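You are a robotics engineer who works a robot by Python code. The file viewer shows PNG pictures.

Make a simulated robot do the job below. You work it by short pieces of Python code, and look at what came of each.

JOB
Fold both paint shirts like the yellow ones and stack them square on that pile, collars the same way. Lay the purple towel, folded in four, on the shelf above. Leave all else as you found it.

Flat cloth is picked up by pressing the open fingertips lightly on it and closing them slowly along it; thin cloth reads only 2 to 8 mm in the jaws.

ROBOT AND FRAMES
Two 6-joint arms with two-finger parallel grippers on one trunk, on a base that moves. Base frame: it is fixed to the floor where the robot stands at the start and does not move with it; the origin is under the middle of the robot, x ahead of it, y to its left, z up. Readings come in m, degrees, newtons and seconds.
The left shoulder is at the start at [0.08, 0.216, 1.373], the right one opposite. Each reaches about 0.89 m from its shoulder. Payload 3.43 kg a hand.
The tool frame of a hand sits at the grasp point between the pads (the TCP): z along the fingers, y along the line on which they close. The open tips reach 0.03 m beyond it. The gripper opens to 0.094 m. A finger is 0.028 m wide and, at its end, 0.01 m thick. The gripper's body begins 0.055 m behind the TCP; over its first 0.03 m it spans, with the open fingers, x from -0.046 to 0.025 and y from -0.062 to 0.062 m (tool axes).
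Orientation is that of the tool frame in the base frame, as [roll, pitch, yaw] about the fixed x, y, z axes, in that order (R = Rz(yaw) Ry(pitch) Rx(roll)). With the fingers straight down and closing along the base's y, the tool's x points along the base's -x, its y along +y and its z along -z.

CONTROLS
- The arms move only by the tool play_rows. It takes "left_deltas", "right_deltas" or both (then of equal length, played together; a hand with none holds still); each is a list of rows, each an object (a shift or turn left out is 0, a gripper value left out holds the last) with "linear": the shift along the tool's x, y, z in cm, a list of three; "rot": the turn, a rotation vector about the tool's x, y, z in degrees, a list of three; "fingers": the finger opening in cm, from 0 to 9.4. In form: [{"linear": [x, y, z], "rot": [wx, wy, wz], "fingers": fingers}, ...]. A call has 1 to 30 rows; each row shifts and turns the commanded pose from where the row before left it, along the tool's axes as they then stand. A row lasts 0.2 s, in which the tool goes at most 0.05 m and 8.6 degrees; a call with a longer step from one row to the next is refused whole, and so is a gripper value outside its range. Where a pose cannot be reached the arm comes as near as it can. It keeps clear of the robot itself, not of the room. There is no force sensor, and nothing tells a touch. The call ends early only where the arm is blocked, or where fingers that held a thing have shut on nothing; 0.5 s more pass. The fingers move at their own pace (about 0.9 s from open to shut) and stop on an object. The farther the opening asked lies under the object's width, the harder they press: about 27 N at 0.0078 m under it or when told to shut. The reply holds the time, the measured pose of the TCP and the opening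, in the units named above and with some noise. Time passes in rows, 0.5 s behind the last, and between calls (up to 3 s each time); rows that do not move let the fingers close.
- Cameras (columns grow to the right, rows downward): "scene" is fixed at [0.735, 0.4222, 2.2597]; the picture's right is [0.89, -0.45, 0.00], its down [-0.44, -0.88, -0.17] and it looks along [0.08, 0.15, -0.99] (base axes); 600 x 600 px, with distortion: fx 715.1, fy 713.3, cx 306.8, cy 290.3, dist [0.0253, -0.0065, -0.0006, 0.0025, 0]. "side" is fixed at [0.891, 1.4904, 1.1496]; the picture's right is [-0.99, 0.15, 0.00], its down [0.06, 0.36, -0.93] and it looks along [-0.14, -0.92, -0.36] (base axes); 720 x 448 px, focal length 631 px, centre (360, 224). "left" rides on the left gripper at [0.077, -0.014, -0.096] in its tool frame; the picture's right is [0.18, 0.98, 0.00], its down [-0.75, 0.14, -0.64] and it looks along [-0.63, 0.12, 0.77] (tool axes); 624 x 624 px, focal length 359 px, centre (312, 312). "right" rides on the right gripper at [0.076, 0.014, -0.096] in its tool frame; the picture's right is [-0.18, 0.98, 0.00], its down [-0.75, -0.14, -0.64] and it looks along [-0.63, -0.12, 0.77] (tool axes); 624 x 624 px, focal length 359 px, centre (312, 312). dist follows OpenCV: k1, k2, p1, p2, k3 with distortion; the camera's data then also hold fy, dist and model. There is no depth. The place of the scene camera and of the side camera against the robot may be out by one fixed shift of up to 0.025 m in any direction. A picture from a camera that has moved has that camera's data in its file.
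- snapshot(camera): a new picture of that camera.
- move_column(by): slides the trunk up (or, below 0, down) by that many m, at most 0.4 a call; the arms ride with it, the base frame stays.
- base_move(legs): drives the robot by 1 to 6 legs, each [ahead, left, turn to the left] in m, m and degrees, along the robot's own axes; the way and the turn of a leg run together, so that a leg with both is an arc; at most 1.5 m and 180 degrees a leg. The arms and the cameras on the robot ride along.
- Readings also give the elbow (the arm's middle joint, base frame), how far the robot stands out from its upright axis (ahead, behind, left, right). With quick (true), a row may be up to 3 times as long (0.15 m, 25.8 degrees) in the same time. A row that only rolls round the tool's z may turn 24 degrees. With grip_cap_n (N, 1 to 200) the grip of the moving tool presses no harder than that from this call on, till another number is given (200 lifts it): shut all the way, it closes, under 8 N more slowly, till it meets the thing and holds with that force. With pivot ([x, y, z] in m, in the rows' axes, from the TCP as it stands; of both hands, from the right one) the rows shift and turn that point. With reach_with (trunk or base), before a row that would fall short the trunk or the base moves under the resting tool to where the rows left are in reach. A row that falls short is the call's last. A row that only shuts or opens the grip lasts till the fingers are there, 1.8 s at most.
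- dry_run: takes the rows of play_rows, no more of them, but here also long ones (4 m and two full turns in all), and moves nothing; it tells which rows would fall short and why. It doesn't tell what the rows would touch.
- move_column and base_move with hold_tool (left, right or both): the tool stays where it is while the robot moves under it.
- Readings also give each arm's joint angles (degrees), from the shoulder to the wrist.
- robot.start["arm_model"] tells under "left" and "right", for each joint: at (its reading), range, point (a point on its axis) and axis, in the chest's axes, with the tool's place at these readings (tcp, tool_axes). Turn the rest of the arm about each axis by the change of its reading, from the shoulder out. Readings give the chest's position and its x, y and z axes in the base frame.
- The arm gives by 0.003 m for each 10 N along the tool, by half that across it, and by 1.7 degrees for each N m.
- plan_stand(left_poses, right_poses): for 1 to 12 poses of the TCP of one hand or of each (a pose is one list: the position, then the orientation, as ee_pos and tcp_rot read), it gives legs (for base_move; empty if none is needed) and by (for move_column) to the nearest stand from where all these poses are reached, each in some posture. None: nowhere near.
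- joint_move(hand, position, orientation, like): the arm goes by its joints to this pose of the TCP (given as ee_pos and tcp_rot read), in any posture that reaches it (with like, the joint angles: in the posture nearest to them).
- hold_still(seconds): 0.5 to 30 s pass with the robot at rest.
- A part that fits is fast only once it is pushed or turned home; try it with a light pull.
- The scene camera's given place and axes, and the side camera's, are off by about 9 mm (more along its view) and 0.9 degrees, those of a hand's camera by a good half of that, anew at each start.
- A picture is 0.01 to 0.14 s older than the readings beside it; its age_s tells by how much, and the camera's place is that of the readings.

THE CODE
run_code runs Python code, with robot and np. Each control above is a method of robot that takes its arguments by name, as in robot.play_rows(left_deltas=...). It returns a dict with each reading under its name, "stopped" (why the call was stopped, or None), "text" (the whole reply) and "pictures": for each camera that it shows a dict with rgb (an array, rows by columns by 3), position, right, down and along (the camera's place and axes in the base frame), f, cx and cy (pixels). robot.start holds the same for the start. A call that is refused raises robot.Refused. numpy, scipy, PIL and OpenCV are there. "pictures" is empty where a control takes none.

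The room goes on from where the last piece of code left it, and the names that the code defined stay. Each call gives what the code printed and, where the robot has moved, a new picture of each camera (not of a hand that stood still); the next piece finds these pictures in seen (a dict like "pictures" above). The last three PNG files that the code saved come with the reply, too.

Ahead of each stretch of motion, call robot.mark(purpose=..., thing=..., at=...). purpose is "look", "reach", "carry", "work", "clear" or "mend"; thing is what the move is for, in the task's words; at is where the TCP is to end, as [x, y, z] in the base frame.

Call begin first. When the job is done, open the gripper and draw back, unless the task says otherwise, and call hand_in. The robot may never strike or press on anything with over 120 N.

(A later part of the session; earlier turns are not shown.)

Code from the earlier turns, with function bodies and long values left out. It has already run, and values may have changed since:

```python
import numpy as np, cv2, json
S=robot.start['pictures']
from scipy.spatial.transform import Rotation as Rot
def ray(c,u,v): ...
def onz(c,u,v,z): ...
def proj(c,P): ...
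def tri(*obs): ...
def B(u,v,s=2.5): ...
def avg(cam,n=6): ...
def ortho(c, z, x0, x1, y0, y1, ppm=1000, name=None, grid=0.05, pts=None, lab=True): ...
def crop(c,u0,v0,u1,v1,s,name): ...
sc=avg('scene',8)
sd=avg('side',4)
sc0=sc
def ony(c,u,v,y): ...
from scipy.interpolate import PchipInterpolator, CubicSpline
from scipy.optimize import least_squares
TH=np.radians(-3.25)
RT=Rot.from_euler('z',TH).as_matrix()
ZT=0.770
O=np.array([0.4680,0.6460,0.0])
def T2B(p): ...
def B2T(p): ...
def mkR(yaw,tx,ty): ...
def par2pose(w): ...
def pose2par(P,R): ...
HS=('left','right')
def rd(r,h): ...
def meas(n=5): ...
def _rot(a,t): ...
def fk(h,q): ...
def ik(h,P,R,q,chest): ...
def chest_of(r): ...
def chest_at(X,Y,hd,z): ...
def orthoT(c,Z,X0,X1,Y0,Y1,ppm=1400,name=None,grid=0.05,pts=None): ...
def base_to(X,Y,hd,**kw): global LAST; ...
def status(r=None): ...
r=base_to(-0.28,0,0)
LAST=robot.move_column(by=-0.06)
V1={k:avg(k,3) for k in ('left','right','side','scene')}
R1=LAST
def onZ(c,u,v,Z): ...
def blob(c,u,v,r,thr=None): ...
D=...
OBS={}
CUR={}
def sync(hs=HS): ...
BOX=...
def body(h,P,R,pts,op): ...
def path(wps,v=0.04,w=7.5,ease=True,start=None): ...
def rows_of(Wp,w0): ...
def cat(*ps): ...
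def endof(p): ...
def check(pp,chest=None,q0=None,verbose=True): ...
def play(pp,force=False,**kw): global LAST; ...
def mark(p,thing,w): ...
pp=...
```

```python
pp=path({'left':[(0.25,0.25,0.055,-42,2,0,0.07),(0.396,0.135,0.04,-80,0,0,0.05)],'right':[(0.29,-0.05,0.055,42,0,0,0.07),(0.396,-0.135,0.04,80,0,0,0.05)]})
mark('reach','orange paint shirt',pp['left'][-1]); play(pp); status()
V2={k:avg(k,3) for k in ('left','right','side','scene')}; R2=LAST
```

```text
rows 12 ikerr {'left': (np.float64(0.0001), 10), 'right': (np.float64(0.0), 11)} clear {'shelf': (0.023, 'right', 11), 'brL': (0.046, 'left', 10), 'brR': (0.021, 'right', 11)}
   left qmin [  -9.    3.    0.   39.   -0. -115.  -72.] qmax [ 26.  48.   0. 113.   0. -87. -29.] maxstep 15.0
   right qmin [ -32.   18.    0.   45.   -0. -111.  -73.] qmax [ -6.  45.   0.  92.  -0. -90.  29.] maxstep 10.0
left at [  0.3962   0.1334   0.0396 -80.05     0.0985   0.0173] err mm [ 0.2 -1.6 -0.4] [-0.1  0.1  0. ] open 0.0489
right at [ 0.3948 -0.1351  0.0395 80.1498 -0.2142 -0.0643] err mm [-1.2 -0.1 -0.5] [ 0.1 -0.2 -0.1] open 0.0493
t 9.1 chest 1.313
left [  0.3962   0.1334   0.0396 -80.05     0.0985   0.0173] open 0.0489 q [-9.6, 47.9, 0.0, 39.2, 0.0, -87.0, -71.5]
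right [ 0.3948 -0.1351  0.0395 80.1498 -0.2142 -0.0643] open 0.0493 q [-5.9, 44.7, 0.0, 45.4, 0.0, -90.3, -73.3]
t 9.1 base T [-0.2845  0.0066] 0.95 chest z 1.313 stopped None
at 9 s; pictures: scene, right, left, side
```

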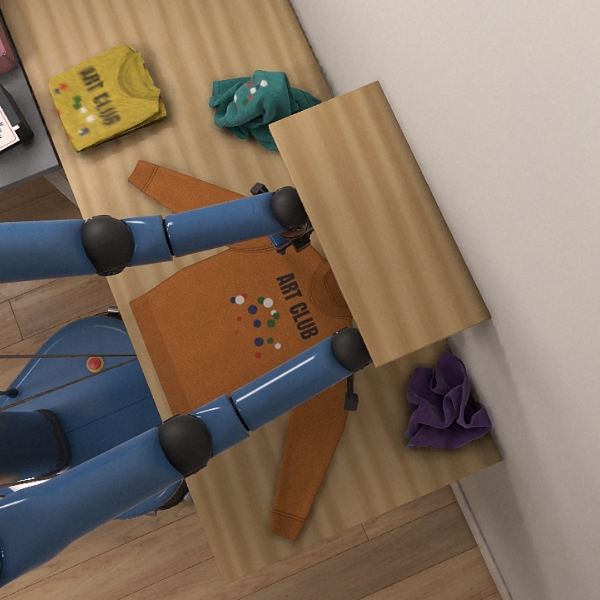

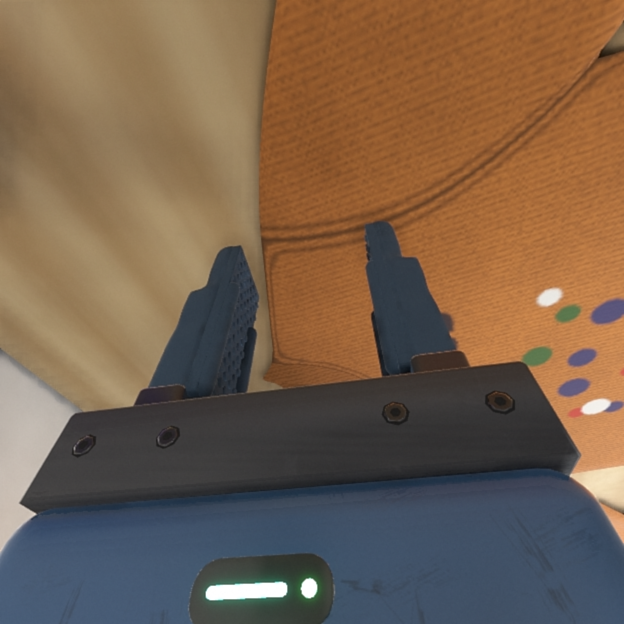

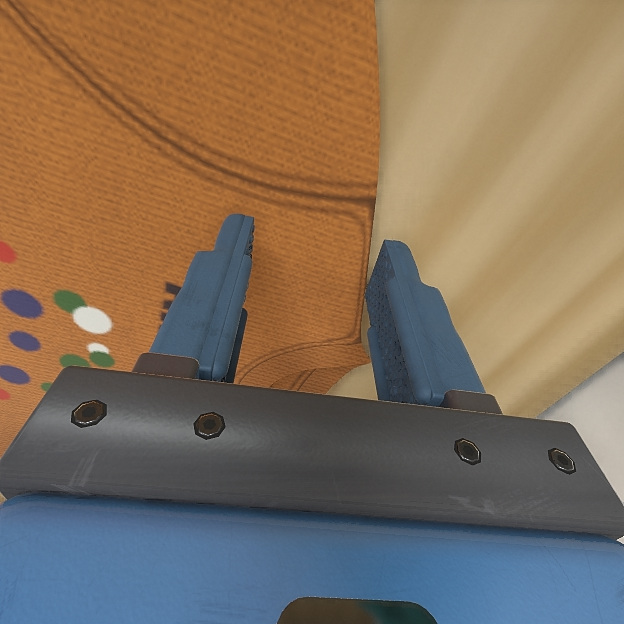

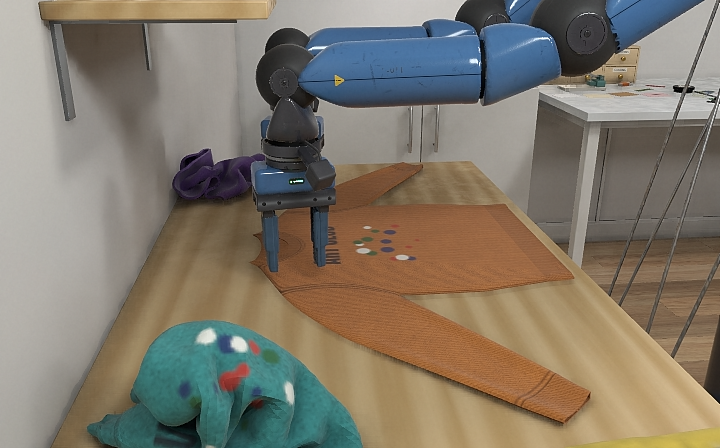

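```python
def adj(c,x):
    A=np.array([c['right'],c['down'],c['along']]).T; d=dict(c); d['position']=np.array(c['position'])+A@x[:3]
    A2=A@Rot.from_rotvec(x[3:6]).as_matrix(); d['right'],d['down'],d['along']=A2.T; return d
CN=['scene','side','left','right']
obs=[]  # (camname, cam, ptname or fixed xyz, uv, sigma)
dots={'r1':((590,831),(1043,600)),'r2':((598,796),(1022,617)),'w1':((599,749),(1005,643)),'b1':((631,774),(968,624)),'b2':((643,808),(965,603)),'g1':((675,851),(938,578)),
 'w2':((695,865),(918,569)),'b3':((647,854),(974,580)),'g2':((678,809),(917,598)),'w3':((670,757),(908,627)),'r3':((646,888),(988,565))}
for k,(a,b) in dots.items():
    obs.append(('scene',sc0,k,blob(sc0,*np.round(B(*a)),6),0.3)); obs.append(('side',sd,k,B(*b),0.6))
for k in D: obs.append(('right',V1['right'],k,OBS[k][0],0.7))
for k,p in {'w2':(549,297),'g1':(567,313),'b2':(582,357),'g2':(537,356),'b1':(574,387),'w1':(596,406)}.items(): obs.append(('right',V2['right'],k,blob(V2['right'],*p,17),0.7))
for k,p in {'w3':(92,319),'b1':(22,303),'b2':(24,341)}.items(): obs.append(('left',V2['left'],k,blob(V2['left'],*p,21),0.7))
def add(k,*L):
    for n,c,uv,s in L: obs.append((n,c,k,uv,s))
add('pitL',('scene',sc0,B(577,621),.7),('right',V1['right'],(542,319),2),('side',sd,B(1005,738),3))
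add('pitR',('scene',sc0,B(734,994),.7),('right',V2['right'],(598,57),2),('side',sd,B(922,513),2))
add('shL',('scene',sc0,B(745,580),.8),('left',V2['left'],(375,198),2.5),('side',sd,B(704,735),1.5))
add('shR',('scene',sc0,B(885,902),.8),('right',V2['right'],(262,236),2.5))
add('c1',('scene',sc0,B(349,400),.6),('left',V1['left'],(353,321),1.5),('side',sd,B(1411,1059),1.5))
add('c2',('scene',sc0,B(319,448),.6),('left',V1['left'],(312,252),1.5),('side',sd,B(1476,980),1.5))
add('tc',('scene',sc0,B(566,1459),.7),('side',sd,B(1180,403),1),('left',S['left'],(32.5,210),1.5),('right',S['right'],(587,113),2))
add('hL',('scene',sc0,B(323,757),.6),('side',sd,B(1435,695),1)); add('hR',('scene',sc0,B(452,1085),.6),('side',sd,B(1265,511),1))
add('cR1',('scene',sc0,B(677,1331),.7),('side',sd,B(1056,411),1),('right',S['right'],(613,277),2)); add('cR2',('scene',sc0,B(740,1353),.7),('side',sd,B(1008,406),1),('right',S['right'],(553,321),2))
def tp(r,h,p): P,R=rd(r,h); return P+R@np.array(p)
for h,U in {'left':[(385,413),(388,541),(878,498),(829,603)],'right':[(378,510),(425,605),(846,431),(846,555)]}.items():
    for p,u in zip([(sx*.013,sy*.047,.03) for sy in(-1,1) for sx in (1,-1)],U): obs.append((h,S[h],tp(robot.start,h,p),B(*u,2),3))
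def cb(u,v,u0,v0,s): return ((u+.5)/s-.5+u0,(v+.5)/s-.5+v0)
for r,h,p,u in [(R1,'left',(0,-.047,.03),cb(763,934,400,100,4)),(R1,'left',(0,.056,.03),cb(1000,1188,400,100,4)),(R1,'right',(0,-.047,.03),cb(168,460,400,100,4)),(R1,'right',(0,.056,.03),cb(247,565,400,100,4)),
   (robot.start,'left',(0,-.047,.03),cb(732,890,420,0,7)),(robot.start,'left',(0,.056,.03),cb(897,975,420,0,7)),(robot.start,'right',(0,-.047,.03),cb(162,685,420,0,7)),(robot.start,'right',(0,.056,.03),cb(253,739,420,0,7))]:
    obs.append(('side',sd,tp(r,h,p),u,1.0))
obs.append(('scene',sc0,tp(R1,'left',(0,-.056,.03)),cb(275,418,70,120,5),0.7))
obs.append(('scene',sc0,tp(robot.start,'left',(-.046,0,-.055)),cb(705,320,60,470,7),1.5))
def BA():
    names=sorted({o[2] for o in obs if isinstance(o[2],str)})
    X0=np.concatenate([tri(*[(o[1],*o[3]) for o in obs if isinstance(o[2],str) and o[2]==k])[0] for k in names])
    sig=np.array([[.012,.012,.016,.01,.01,.01]]*2+[[.003,.003,.004,.006,.006,.006]]*2).ravel()
    def res(x,show=False):
        C=x[:24].reshape(4,6); Pn=dict(zip(names,x[24:].reshape(-1,3))); R=[x[:24]/sig]
        for n,c,k,uv,s in obs:
            e=(proj(adj(c,C[CN.index(n)]),Pn[k] if isinstance(k,str) else k)[0]-uv); R.append(e/s)
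            if show and np.abs(e/s).max()>2: print(n,k,e)
        return np.concatenate(R)
    s=least_squares(res,np.r_[np.zeros(24),X0],x_scale=0.01,loss='soft_l1'); res(s.x,True)
    return dict(zip(CN,s.x[:24].reshape(4,6))),dict(zip(names,s.x[24:].reshape(-1,3))),s
CAL,PT,s=BA(); print(s.cost)
for k in CAL: print(k,CAL[k][:3],np.degrees(CAL[k][3:]))
for k in PT: print(k,B2T(PT[k]))
```

```text
scene pitL [-3.5679 -1.3263]
right pitL [-5.6372  0.9377]
scene c2 [-0.3566  1.6322]
right [0.4722 0.084  0.8815] [-2.6388 -6.7728]
30.72728906551059
scene [ 0.0043 -0.0079  0.0026] [ 0.1093 -0.0714 -0.4226]
side [-0.0145  0.0057 -0.0028] [ 0.2277  0.2862 -0.0138]
left [ 0.0003 -0.0008  0.0016] [ 0.0435 -0.2655  0.1193]
right [ 0.0012 -0.0013 -0.005 ] [-0.1243  0.233   0.1044]
b1 [0.265  0.0377 0.013 ]
b2 [0.2626 0.0068 0.013 ]
b3 [ 0.2515 -0.0298  0.0133]
c1 [0.1649 0.4349 0.0137]
c2 [0.1238 0.4009 0.0156]
cR1 [ 0.1292 -0.3886  0.0168]
cR2 [ 0.1678 -0.422   0.0168]
g1 [ 0.2738 -0.0364  0.0128]
g2 [ 0.2896 -0.0044  0.013 ]
hL [0.0331 0.1519 0.0117]
hR [ 0.0336 -0.141   0.0126]
pitL [0.2665 0.1825 0.0125]
pitR [ 0.2726 -0.1634  0.0114]
r1 [0.2152 0.0064 0.0131]
r2 [0.2321 0.031  0.0133]
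r3 [ 0.2394 -0.0549  0.0131]
shL [0.4177 0.1551 0.0095]
shR [ 0.4158 -0.1427  0.0151]
tc [ 0.0109 -0.4436  0.0078]
w1 [0.248  0.0672 0.0132]
w2 [ 0.2843 -0.0528  0.0127]
w3 [0.3003 0.0383 0.0131]
at 9 s; pictures: none, as the robot has not moved
```

```python
def reframe(dX,dY,dZ):
    global O,ZT
    O=O+RT@np.array([dX,dY,0]); ZT+=dZ
    for h in HS: CUR[h][:3]-=[dX,dY,dZ]
reframe(0.008,0.006,0.006)
def cam(n,k=3): return adj(avg(n,k),CAL[n])
SC0=adj(sc0,CAL['scene']); SD=adj(sd,CAL['side'])
print('shelf',[B2T(tri((SC0,*B(*a)),(SD,*B(*b)))[0]) for a,b in (((672,314),(672,5)),((946,202),(100,5)))],[onZ(SC0,*B(*p),0.358) for p in [(672,314),(946,202),(1227,794),(941,917)]])
print('under',B2T(ony(SD,*B(668,46),0.875)),'table',[onZ(SC0,*B(*p),0) for p in [(566,1459),(1256,1150),(155,420),(0,20),(722,0)]])
pp=path({'left':[(0.392,0.135,0.012,-78),(0.392,0.135,0.001,-78)],'right':[(0.392,-0.135,0.012,78),(0.392,-0.135,0.001,78)]},v=[0.015,0.007])
play(pp)
```

```text
shelf [array([0.4038, 0.2519, 0.3523]), array([0.6033, 0.252 , 0.3529])] [array([0.4043, 0.2496, 0.358 ]), array([0.6033, 0.2506, 0.358 ]), array([ 0.6038, -0.185 ,  0.358 ]), array([ 0.4061, -0.1855,  0.358 ])]
under [0.4051 0.2468 0.3377] table [array([ 0.0032, -0.4502,  0.    ]), array([ 0.6033, -0.448 ,  0.    ]), array([-0.0047,  0.4807,  0.    ]), array([-0.0045,  0.8876,  0.    ]), array([0.5998, 0.6532, 0.    ])]
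rows 5 ikerr {'left': (np.float64(0.0001), 4), 'right': (np.float64(0.0002), 3)} clear {'shelf': (0.036, 'left', 0), 'brR': (0.035, 'right', 0)}
   left qmin [ -9.  49.   0.  20.   0. -85. -71.] qmax [ -9.  54.   0.  36.   0. -75. -70.] maxstep 6.0
   right qmin [ -6.  46.   0.  31.  -0. -88. -72.] qmax [ -6.  49.   0.  43.  -0. -80. -71.] maxstep 5.0
left at [  0.3915   0.1342   0.0069 -78.05     0.       0.    ] err mm [-0.5 -0.8  5.9] [-0.1 -0.   0. ] open 0.0491
right at [ 0.391  -0.1351  0.0065 78.05   -0.0207 -0.0978] err mm [-1.  -0.1  5.5] [ 0.1 -0.  -0.1] open 0.0493
t 10.5 chest 1.3133
at 10 s; pictures: scene, right, left, side
```

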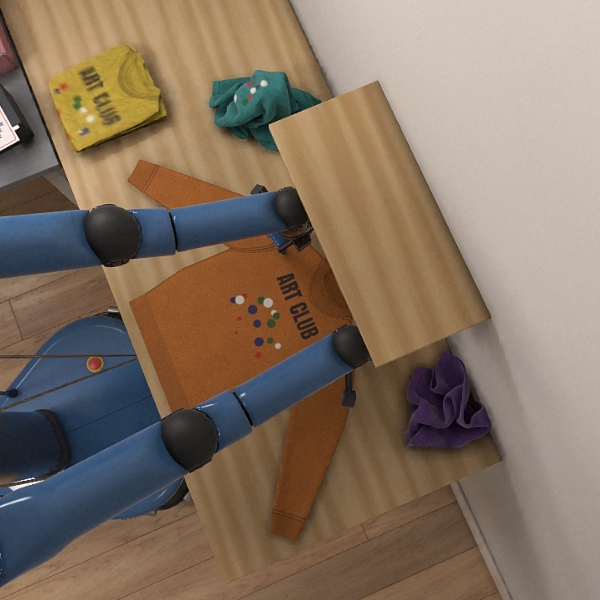

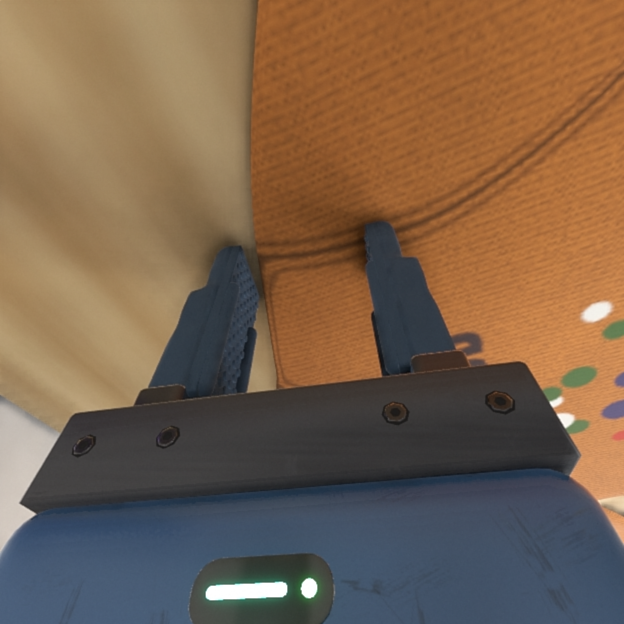

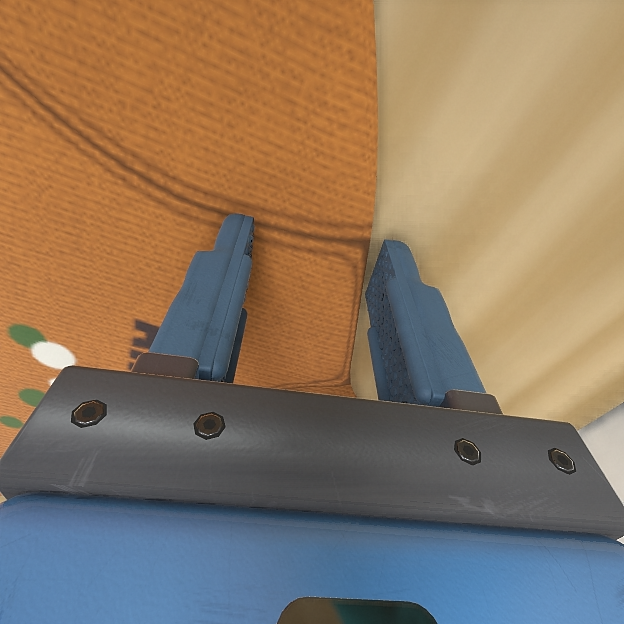

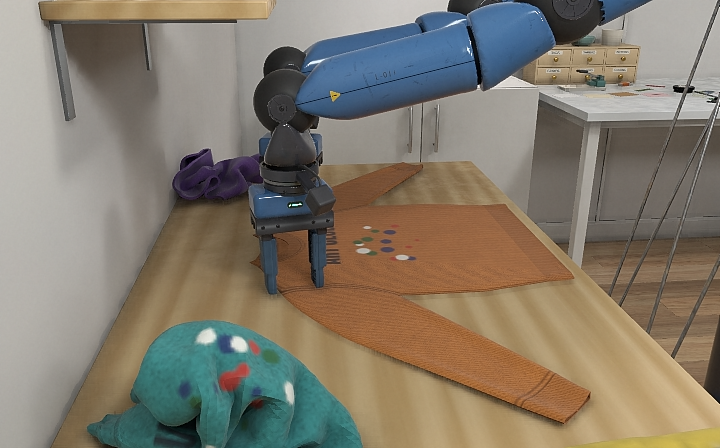

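```python
BOX['shelf']=((0.403,-0.187,0.337),(0.62,0.252,0.359))
for k in('brL','brR','brL2','brR2'): BOX[k]=tuple((a[0],a[1],a[2]-0.006) for a in BOX[k])
def closing(hs,n=7,to=0.0,dZ=0,shift=None,hold=2,start=None):
    out={}; st=start or CUR
    for h in hs:
        w=st[h].copy(); L=[]
        for i in range(1,n+1):
            x=w.copy(); x[6]=w[6]+(to-w[6])*i/n; x[2]+=dZ
            if shift and h in shift: x[:3]+=np.array(shift[h])*i/n
            L.append(x)
        out[h]=np.array(L+[L[-1]]*hold)
    return out
pp=closing(HS,7,dZ=0.003); play(pp)
```

```text
rows 9 ikerr {'left': (np.float64(0.0001), 8), 'right': (np.float64(0.0001), 8)} clear {'shelf': (0.047, 'left', 0)}
   left qmin [ -9.  56.   0.  16.   0. -73. -70.] qmax [ -9.  56.   0.  16.   0. -73. -70.] maxstep 0.0
   right qmin [ -6.  50.   0.  30.   0. -80. -71.] qmax [ -6.  50.   0.  30.   0. -80. -71.] maxstep 0.0
left at [  0.3917   0.1335   0.0072 -77.9501   0.0769   0.1187] err mm [-0.3 -1.5  3.2] [0.  0.1 0.1] open 0.0084
right at [ 0.3909 -0.1342  0.0068 77.9498  0.1395  0.1747] err mm [-1.1  0.8  2.8] [-0.1  0.1  0.2] open 0.0065
t 18.7 chest 1.313
at 19 s; pictures: scene, right, left, side
```

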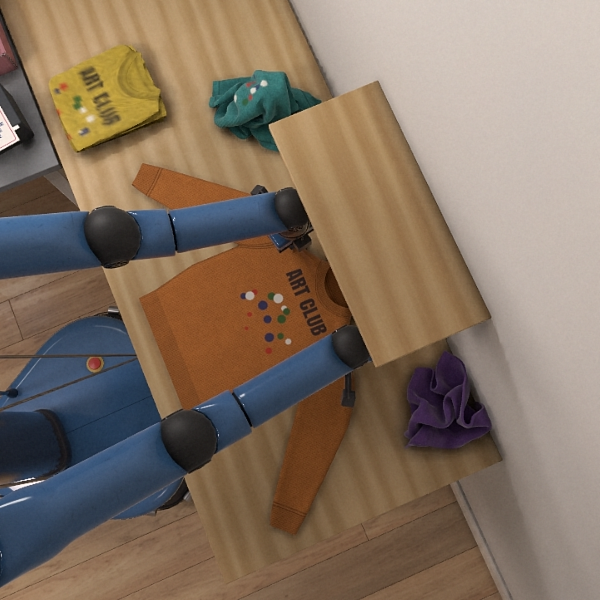

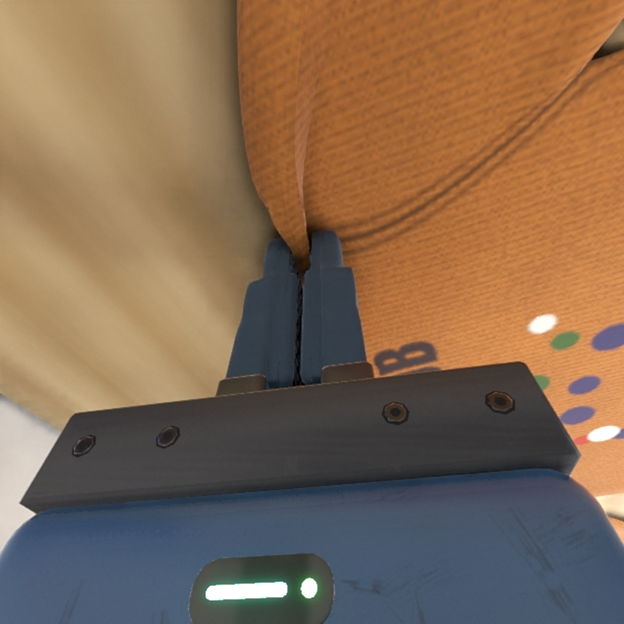

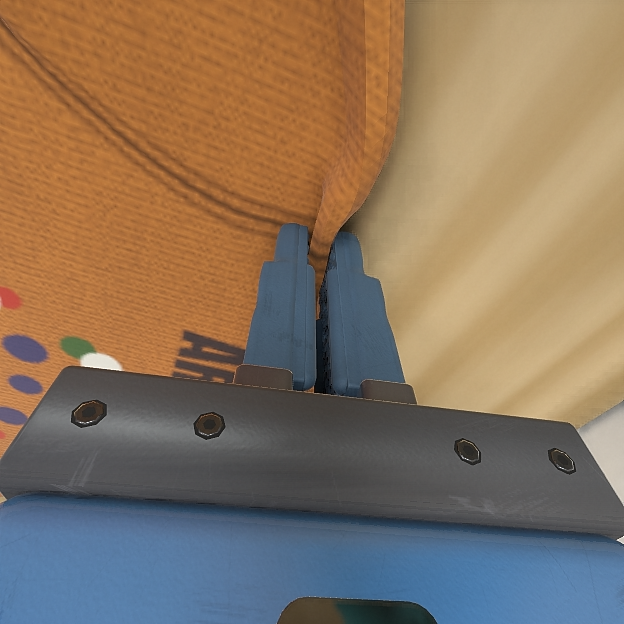

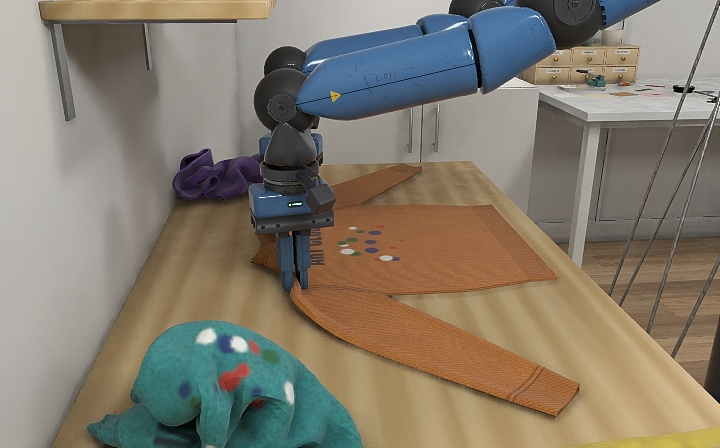

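```python
def sym(L,Yc=0.0):
    out={'left':[],'right':[]}
    for w in L:
        w=list(w)+[None]*(7-len(w)); m=list(w)
        if w[1] is not None: m[1]=Yc-w[1]; w[1]=Yc+w[1]
        for i in(3,5):
            if w[i] is not None: m[i]=-w[i]
        out['left'].append(w); out['right'].append(m)
    return out
pp=path(sym([(0.37,0.136,0.05,-80,8,0),(0.32,0.137,0.2,-82,30,0),(0.29,0.137,0.40,-85,48,0)]),v=0.035)
mark('work','orange paint shirt',pp['left'][-1]); play(pp)
```

```text
rows 13 ikerr {'left': (np.float64(0.0202), 12), 'right': (np.float64(0.0264), 12)} clear {'shelf': (0.037, 'left', 1), 'brR': (0.046, 'right', 0)}
   left qmin [ -15.   22.    0.   43.  -12. -115.  -81.] qmax [ -9.  44.   0. 133.  -0. -85. -71.] maxstep 21.0
   right qmin [ -12.   21.    0.   48.  -11. -115.  -82.] qmax [ -7.  42.   0. 135.  -0. -87. -71.] maxstep 20.0
Traceback (most recent call last):
  File "code13", line 12, in <module>
    mark('work','orange paint shirt',pp['left'][-1]); play(pp)
                                                      ~~~~^^^^
  File "code8", line 79, in play
    if not force and (e>0.003 or c<0.004): raise RuntimeError('plan not clean')
                                           ^^^^^^^^^^^^^^^^^^^^^^^^^^^^^^^^^^^^
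RuntimeError: plan not clean
at 19 s; pictures: none, as the robot has not moved
```

```python
pp=path(sym([(0.375,0.136,0.05,-80,8,0),(0.335,0.137,0.2,-82,32,0),(0.325,0.137,0.40,-85,58,0)]),v=0.035)
mark('work','orange paint shirt',pp['left'][-1]); play(pp)
```

```text
rows 13 ikerr {'left': (np.float64(0.0), 12), 'right': (np.float64(0.0001), 0)} clear {'shelf': (0.034, 'right', 1), 'brR': (0.045, 'right', 0)}
   left qmin [ -14.   22.    0.   43.  -11. -102.  -80.] qmax [ -9.  45.   0. 131.  -0. -85. -71.] maxstep 21.0
   right qmin [ -12.   21.    0.   47.  -11. -103.  -81.] qmax [ -7.  42.   0. 133.  -0. -87. -71.] maxstep 19.0
left at [  0.3249   0.135    0.4001 -85.2212  58.0958  -0.1727] err mm [-0.1 -2.   0.1] [-0.2  0.1 -0.2] open 0.0034
right at [ 0.3245 -0.1365  0.4    85.2813 57.9918  0.1194] err mm [-0.5  0.5 -0. ] [ 0.3 -0.   0.1] open 0.0038
t 21.9 chest 1.313
at 22 s; pictures: scene, right, left, side
```

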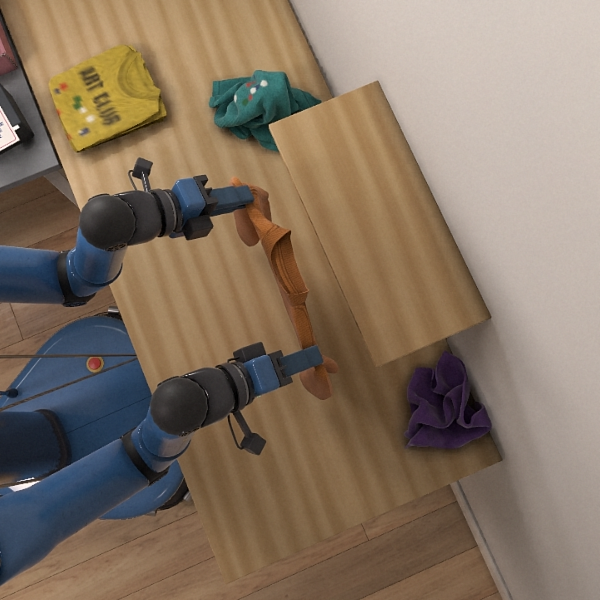

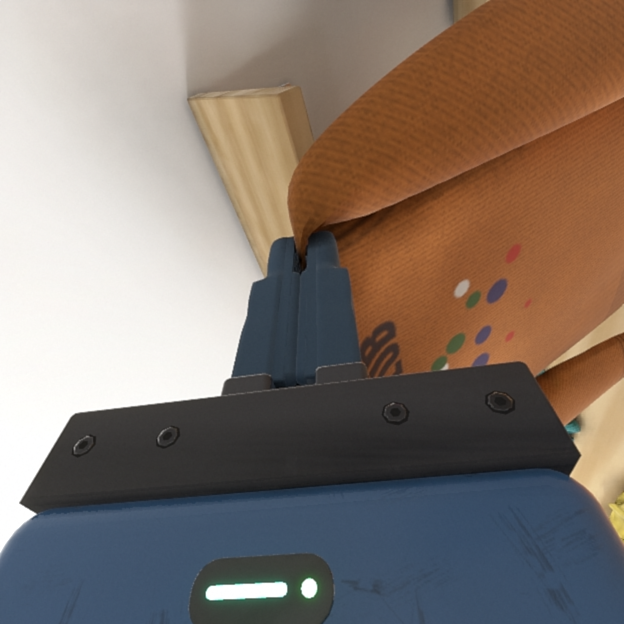

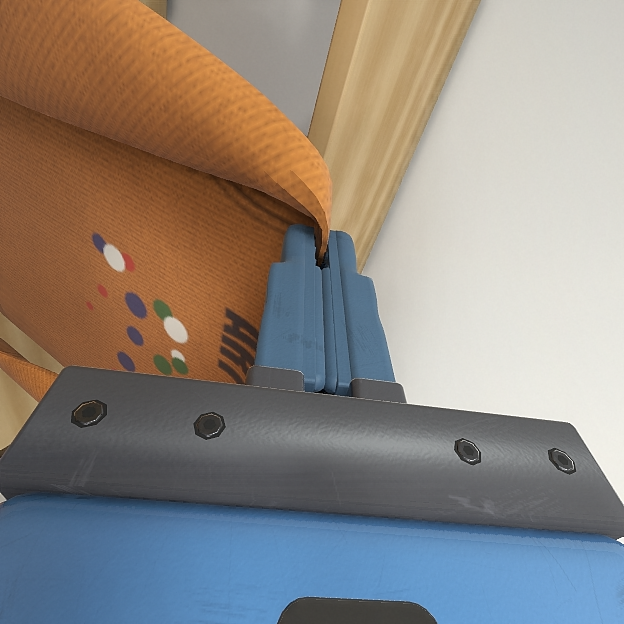

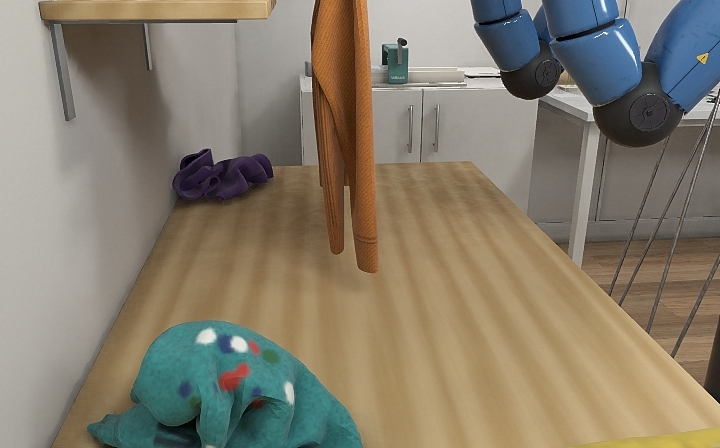

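```python
def onY(c,u,v,Y):
    o,d=ray(c,u,v); o=B2T(o); d=d@RT; return o+d*(Y-o[1])/d[1]
def onX(c,u,v,X):
    o,d=ray(c,u,v); o=B2T(o); d=d@RT; return o+d*(X-o[0])/d[0]
print('hem L',onY(SD,336,253,0.15),'cuff',onY(SD,368,272,0.19),onY(SD,368,272,0.21),'hem R',onY(SD,322,186,-0.15))
def chain(x0,rows,L=0.36,N=18,mu=0.5,drag=1.0,lb=0.03,T=None):
    ds=L/N; p=np.c_[np.full(N+1,x0[0]),x0[1]-np.arange(N+1)*ds]; v=np.zeros_like(p); dt=0.001
    W=np.array([x0]+list(rows)); ts=np.arange(len(W))*0.2; h=np.array(x0,float); out=[]
    kb=9.81*lb**3/ds**4
    for k in range(int((T or ts[-1]+0.6)/dt)):
        t=k*dt; c=np.array([np.interp(t,ts,W[:,0]),np.interp(t,ts,W[:,1])]); h+=(c-h)*dt/0.1
        a=np.zeros_like(p); a[:,1]=-9.81; d2=p[:-2]-2*p[1:-1]+p[2:]; a[:-2]-=kb*d2; a[1:-1]+=2*kb*d2; a[2:]-=kb*d2
        v+=dt*(a-drag*v); q=p+dt*v; q[0]=h
        for it in range(6):
            for s in(0,1):
                i=np.arange(s,N,2); d=q[i+1]-q[i]; l=np.linalg.norm(d,axis=1)[:,None]; cor=0.5*(l-ds)*d/l; q[i]+=cor; q[i+1]-=cor
            q[0]=h
        m=q[:,1]<0; pen=-q[m,1]; dx=q[m,0]-p[m,0]; q[m,0]-=np.sign(dx)*np.minimum(np.abs(dx),mu*pen); q[m,1]=0
        v=(q-p)/dt; p=q
        if k%100==0: out.append(p.copy())
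    return np.array(out)
def laypath(pre,Xe,n):
    a=np.array(pre[-1]); return list(pre)+[a+(np.array([Xe,0.015])-a)*(i+1)/n for i in range(n)]
for nm,pre in {'A':[(0.372,0.395),(0.385,0.385),(0.385,0.34)],'B':[(0.372,0.395),(0.385,0.35),(0.385,0.302)],'C':[(0.372,0.395),(0.385,0.36),(0.39,0.312),(0.37,0.268)],'D':[(0.372,0.395),(0.39,0.39),(0.39,0.342),(0.385,0.294)]}.items():
  for dr in (0.5,2.5):
    o=chain((0.325,0.40),laypath(pre,0.085,10),drag=dr); print(nm,dr,o[:13,-1,0].round(2),o[-1,-1].round(3),o[-1,-3].round(3),o[-1,:,1].max().round(3))
```

```text
hem L [0.3381 0.15   0.0562] cuff [0.3028 0.19   0.0476] [0.3051 0.21   0.0571] hem R [ 0.3421 -0.15    0.0485]
A 0.5 [0.32 0.32 0.33 0.32 0.34 0.39 0.43 0.43 0.43 0.43 0.43 0.43 0.43] [0.403 0.   ] [0.403 0.   ] 0.015
A 2.5 [0.32 0.32 0.33 0.32 0.34 0.37 0.4  0.4  0.4  0.4  0.4  0.4  0.4 ] [0.363 0.   ] [0.403 0.   ] 0.015
B 0.5 [0.32 0.32 0.33 0.32 0.34 0.36 0.36 0.36 0.36 0.36 0.36 0.36 0.36] [0.283 0.   ] [0.323 0.   ] 0.015
B 2.5 [0.32 0.32 0.33 0.32 0.33 0.35 0.35 0.35 0.35 0.35 0.35 0.35 0.35] [0.283 0.   ] [0.323 0.   ] 0.015
C 0.5 [0.32 0.32 0.33 0.32 0.34 0.38 0.38 0.38 0.38 0.38 0.38 0.38 0.38] [0.283 0.   ] [0.323 0.   ] 0.015
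C 2.5 [0.32 0.32 0.33 0.32 0.33 0.36 0.36 0.36 0.36 0.36 0.36 0.36 0.36] [0.283 0.   ] [0.323 0.   ] 0.015
D 0.5 [0.32 0.32 0.33 0.32 0.34 0.39 0.43 0.44 0.44 0.44 0.44 0.44 0.44] [0.363 0.   ] [0.403 0.   ] 0.015
D 2.5 [0.32 0.32 0.33 0.32 0.34 0.37 0.4  0.41 0.41 0.41 0.41 0.41 0.41] [0.323 0.   ] [0.363 0.   ] 0.015
at 22 s; pictures: none, as the robot has not moved
```

```python
for nm,pre in {'A':[(0.372,0.40),(0.385,0.395),(0.37,0.355),(0.335,0.322)],'B':[(0.372,0.40),(0.385,0.385),(0.362,0.345),(0.327,0.315)],'C':[(0.372,0.40),(0.385,0.395),(0.38,0.365),(0.35,0.33),(0.318,0.30)],'E':[(0.372,0.39),(0.385,0.38),(0.36,0.35),(0.325,0.325)]}.items():
  for dr in (0.5,2.5):
   for lb in (0.03,0.045):
    o=chain((0.325,0.40),laypath(pre,0.075,9),L=0.348,N=14,drag=dr,lb=lb); print(nm,dr,lb,o[3:14,-1,0].round(2),o[-1,-1].round(3),o[-1,-2].round(3),o[-1,-3].round(3))
```

```text
A 0.5 0.03 [0.32 0.34 0.39 0.43 0.44 0.43 0.42 0.41 0.39 0.38 0.38] [0.383 0.   ] [0.358 0.   ] [0.333 0.   ]
A 0.5 0.045 [0.32 0.34 0.39 0.43 0.44 0.42 0.42 0.41 0.39 0.39 0.39] [0.379 0.   ] [0.354 0.   ] [0.329 0.   ]
A 2.5 0.03 [0.32 0.34 0.37 0.4  0.41 0.41 0.41 0.41 0.4  0.4  0.4 ] [0.405 0.   ] [0.38 0.  ] [0.355 0.   ]
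A 2.5 0.045 [0.32 0.34 0.37 0.4  0.41 0.41 0.41 0.41 0.41 0.4  0.4 ] [0.406 0.   ] [0.382 0.   ] [0.357 0.   ]
B 0.5 0.03 [0.32 0.34 0.39 0.43 0.44 0.43 0.42 0.4  0.38 0.38 0.38] [0.379 0.   ] [0.354 0.   ] [0.329 0.   ]
B 0.5 0.045 [0.32 0.34 0.39 0.43 0.44 0.43 0.43 0.41 0.4  0.4  0.4 ] [0.392 0.   ] [0.368 0.   ] [0.343 0.   ]
B 2.5 0.03 [0.32 0.34 0.37 0.4  0.41 0.4  0.4  0.4  0.4  0.4  0.4 ] [0.401 0.   ] [0.376 0.   ] [0.352 0.   ]
B 2.5 0.045 [0.32 0.34 0.37 0.4  0.41 0.41 0.41 0.41 0.41 0.41 0.41] [0.421 0.   ] [0.396 0.   ] [0.371 0.001]
C 0.5 0.03 [0.32 0.34 0.39 0.43 0.44 0.43 0.42 0.41 0.39 0.38 0.38] [0.379 0.   ] [0.354 0.   ] [0.329 0.   ]
C 0.5 0.045 [0.32 0.34 0.39 0.43 0.44 0.43 0.42 0.41 0.39 0.39 0.39] [0.379 0.   ] [0.354 0.   ] [0.329 0.   ]
C 2.5 0.03 [0.32 0.34 0.37 0.4  0.41 0.41 0.41 0.41 0.41 0.4  0.4 ] [0.404 0.   ] [0.38 0.  ] [0.355 0.   ]
C 2.5 0.045 [0.32 0.34 0.37 0.4  0.41 0.41 0.41 0.41 0.4  0.4  0.39] [0.391 0.   ] [0.367 0.   ] [0.342 0.   ]
E 0.5 0.03 [0.32 0.34 0.39 0.43 0.44 0.42 0.41 0.39 0.37 0.37 0.37] [0.368 0.   ] [0.343 0.   ] [0.318 0.   ]
E 0.5 0.045 [0.32 0.34 0.39 0.43 0.44 0.42 0.42 0.4  0.39 0.38 0.38] [0.379 0.   ] [0.354 0.   ] [0.329 0.   ]
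E 2.5 0.03 [0.32 0.34 0.37 0.4  0.42 0.41 0.41 0.4  0.4  0.4  0.4 ] [0.395 0.   ] [0.37 0.  ] [0.346 0.   ]
E 2.5 0.045 [0.32 0.34 0.37 0.4  0.42 0.41 0.41 0.41 0.4  0.4  0.4 ] [0.404 0.   ] [0.38 0.  ] [0.355 0.   ]
at 22 s; pictures: none, as the robot has not moved
```

```python
XZ=laypath([(0.371,0.40),(0.383,0.385),(0.360,0.345),(0.326,0.315)],0.062,10)
XZ[-1]=np.array([0.062,0.022])
tl=[58,58,58,58,57,56,54,51,47,42,37,31,25,20]
L=[[x,0.137,z,-85,t,0,0] for (x,z),t in zip(XZ,tl)]
pp={h:np.array(v,float) for h,v in sym(L).items()}
mark('work','orange paint shirt',pp['left'][-1]); print(max(np.linalg.norm(r['linear']) for r in rows_of(pp['left'],CUR['left']))); play(pp)
```

```text
4.613655167001539
rows 14 ikerr {'left': (np.float64(0.0), 13), 'right': (np.float64(0.0), 13)} clear {'shelf': (0.031, 'left', 1)}
   left qmin [-23. -22.   0. 120. -14. -97. -80.] qmax [-13.  33.   0. 136.  -7. -79. -64.] maxstep 8.0
   right qmin [-21. -24.   0. 122. -14. -98. -80.] qmax [-10.  32.   0. 137.  -7. -79. -64.] maxstep 8.0
left at [  0.0613   0.1359   0.0221 -85.1502  20.0691  -0.0384] err mm [-0.7 -1.1  0.1] [-0.2  0.1 -0. ] open 0.0034
right at [ 0.0608 -0.1372  0.0219 85.0533 19.8699  0.021 ] err mm [-1.2 -0.2 -0.1] [ 0.1 -0.1  0. ] open 0.0038
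t 27.0 chest 1.313
at 27 s; pictures: scene, right, left, side
```

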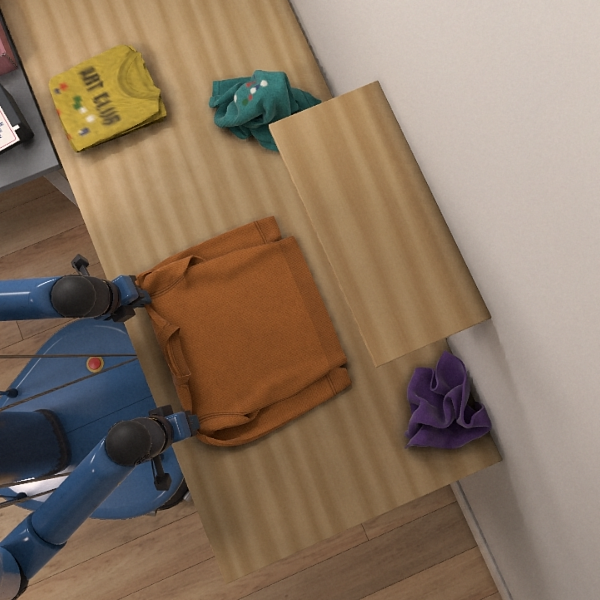

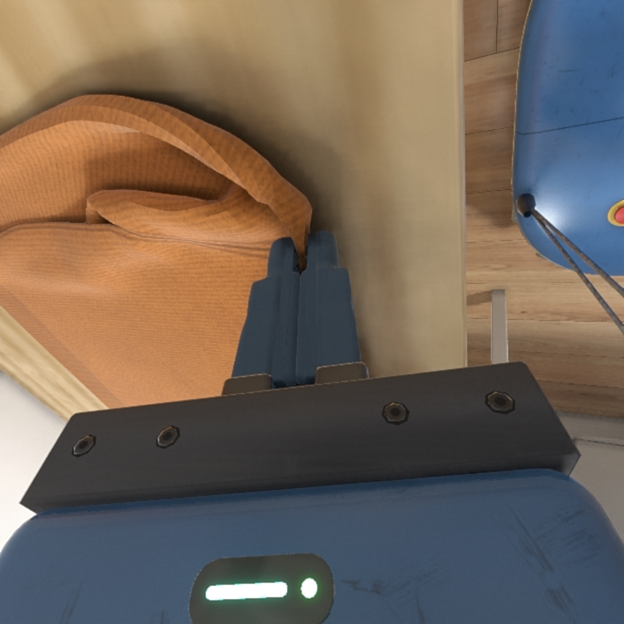

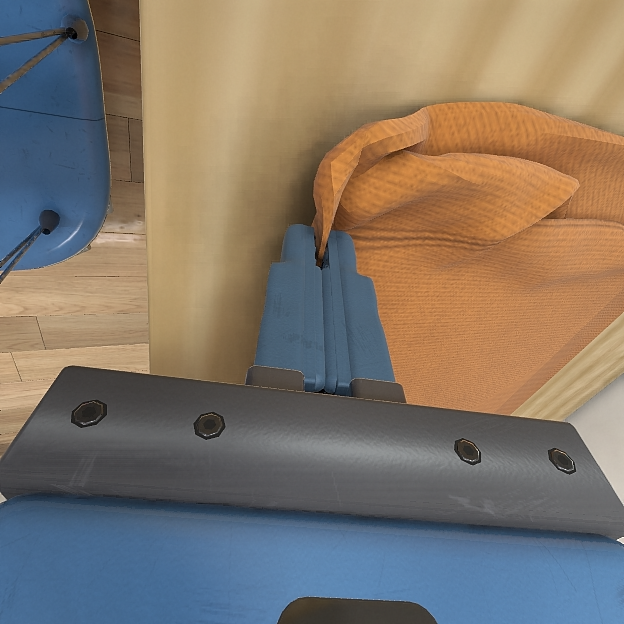

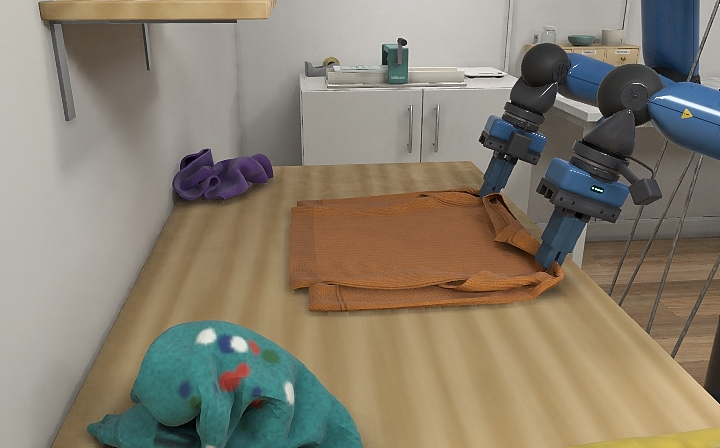

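```python
c=cam('scene',6); orthoT(c,0.008,-0.08,0.5,-0.35,0.35,2200,'top.png'); s_=cam('side',3); crop(s_,270,160,600,330,5,'a.png')
```

```text
at 28 s; pictures: top.png, a.png
```

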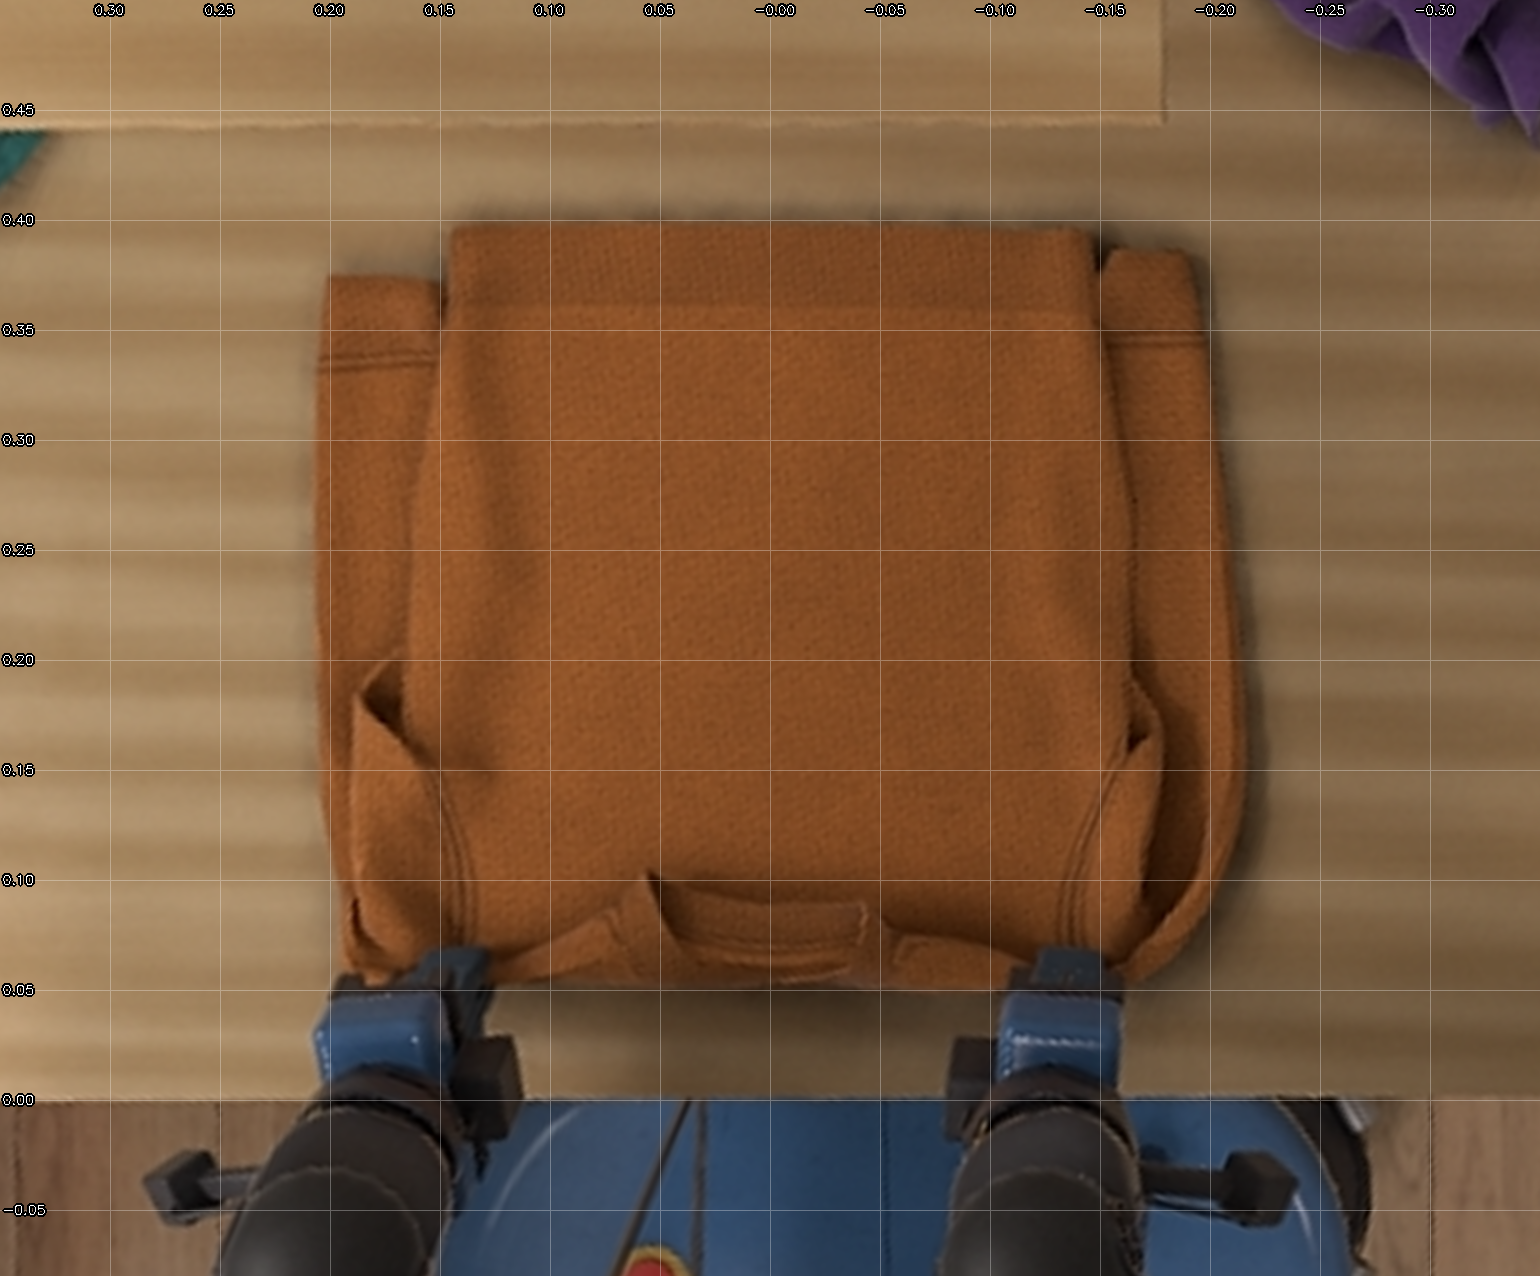

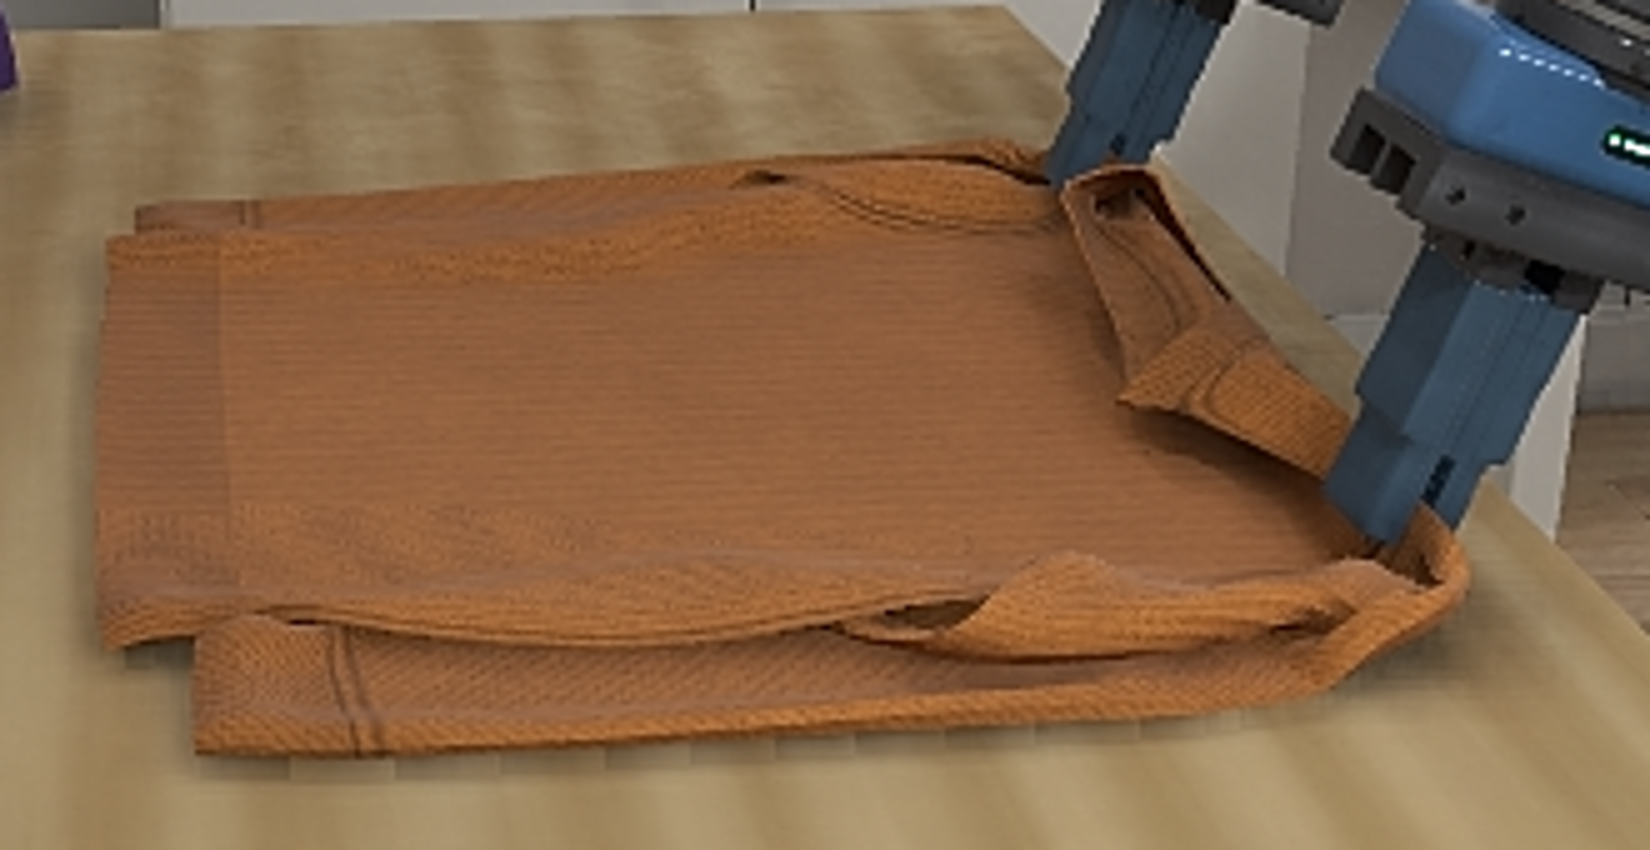

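```python
for tl in (40,45,50):
    p1=path(sym([(0.052,0.137,0.016,-88,tl,0,0)]),v=0.02)
    p2=path(sym([(0.046,0.137,0.022,-88,tl,0,0.02),(0.02,0.14,0.035,-88,tl-5,0,0.03),(0.0,0.17,0.06,-80,25,0,0.04)]),v=[0.004,0.015,0.03],start=endof(p1),ease=False)
    check(cat(p1,p2))
```

```text
rows 11 ikerr {'left': (np.float64(0.0001), 2), 'right': (np.float64(0.0001), 2)} clear {}
   left qmin [-39. -38.   0. 128. -26. -83. -62.] qmax [-24. -25.   0. 142.  -9. -60. -45.] maxstep 10.0
   right qmin [-37. -40.   0. 128. -26. -83. -62.] qmax [-21. -26.   0. 143.  -9. -60. -44.] maxstep 11.0
rows 13 ikerr {'left': (np.float64(0.0001), 3), 'right': (np.float64(0.0001), 12)} clear {}
   left qmin [-44. -40.   0. 126. -33. -84. -62.] qmax [-24. -24.   0. 142.  -9. -56. -37.] maxstep 10.0
   right qmin [-43. -42.   0. 126. -34. -83. -62.] qmax [-21. -26.   0. 143.  -9. -55. -35.] maxstep 11.0
rows 15 ikerr {'left': (np.float64(0.0002), 14), 'right': (np.float64(0.0001), 8)} clear {}
   left qmin [-50. -42.   0. 124. -42. -84. -62.] qmax [-24. -24.   0. 142.  -9. -52. -27.] maxstep 10.0
   right qmin [-49. -44.   0. 124. -43. -83. -62.] qmax [-21. -26.   0. 143.  -9. -52. -25.] maxstep 11.0
at 28 s; pictures: none, as the robot has not moved
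```

```python
tl=45
p1=path(sym([(0.052,0.137,0.016,-88,tl,0,0)]),v=0.02)
play(p1)
p2=path(sym([(0.046,0.137,0.022,-88,tl,0,0.02),(0.02,0.14,0.037,-88,tl-5,0,0.03),(0.0,0.17,0.065,-80,28,0,0.04)]),v=[0.003,0.015,0.03],ease=False)
mark('clear','orange paint shirt',p2['left'][-1]); play(p2)
c=cam('scene',6); orthoT(c,0.008,-0.08,0.5,-0.35,0.35,2200,'top.png'); s_=cam('side',3); crop(s_,270,160,600,330,5,'a.png')
```

```text
rows 5 ikerr {'left': (np.float64(0.0001), 3), 'right': (np.float64(0.0001), 3)} clear {}
   left qmin [-40. -37.   0. 126. -32. -84. -62.] qmax [-25. -24.   0. 129.  -9. -56. -39.] maxstep 9.0
   right qmin [-38. -38.   0. 126. -33. -83. -62.] qmax [-22. -26.   0. 130.  -9. -55. -37.] maxstep 9.0
left at [  0.0512   0.136    0.0161 -88.1701  45.0169  -0.1175] err mm [-0.8 -1.   0.1] [-0.2  0.  -0.1] open 0.0034
right at [ 0.0504 -0.1371  0.0163 88.2889 44.9203  0.4351] err mm [-1.6 -0.1  0.3] [ 0.3 -0.1  0.4] open 0.0038
t 29.0 chest 1.313
rows 8 ikerr {'left': (np.float64(0.0001), 3), 'right': (np.float64(0.0001), 7)} clear {}
   left qmin [-44. -41.   0. 126. -33. -78. -56.] qmax [-26. -37.   0. 143. -11. -56. -37.] maxstep 11.0
   right qmin [-43. -42.   0. 127. -34. -77. -56.] qmax [-23. -38.   0. 144. -11. -55. -36.] maxstep 12.0
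left at [  0.0003   0.1689   0.0651 -80.1442  27.9358   0.1048] err mm [ 0.3 -1.1  0.1] [-0.1 -0.1  0.1] open 0.0397
right at [-0.0002 -0.1706  0.0652 80.1153 28.0495 -0.0317] err mm [-0.2 -0.6  0.2] [ 0.1  0.  -0. ] open 0.0397
t 31.7 chest 1.313
at 32 s; pictures: scene, right, left, side, top.png, a.png
```

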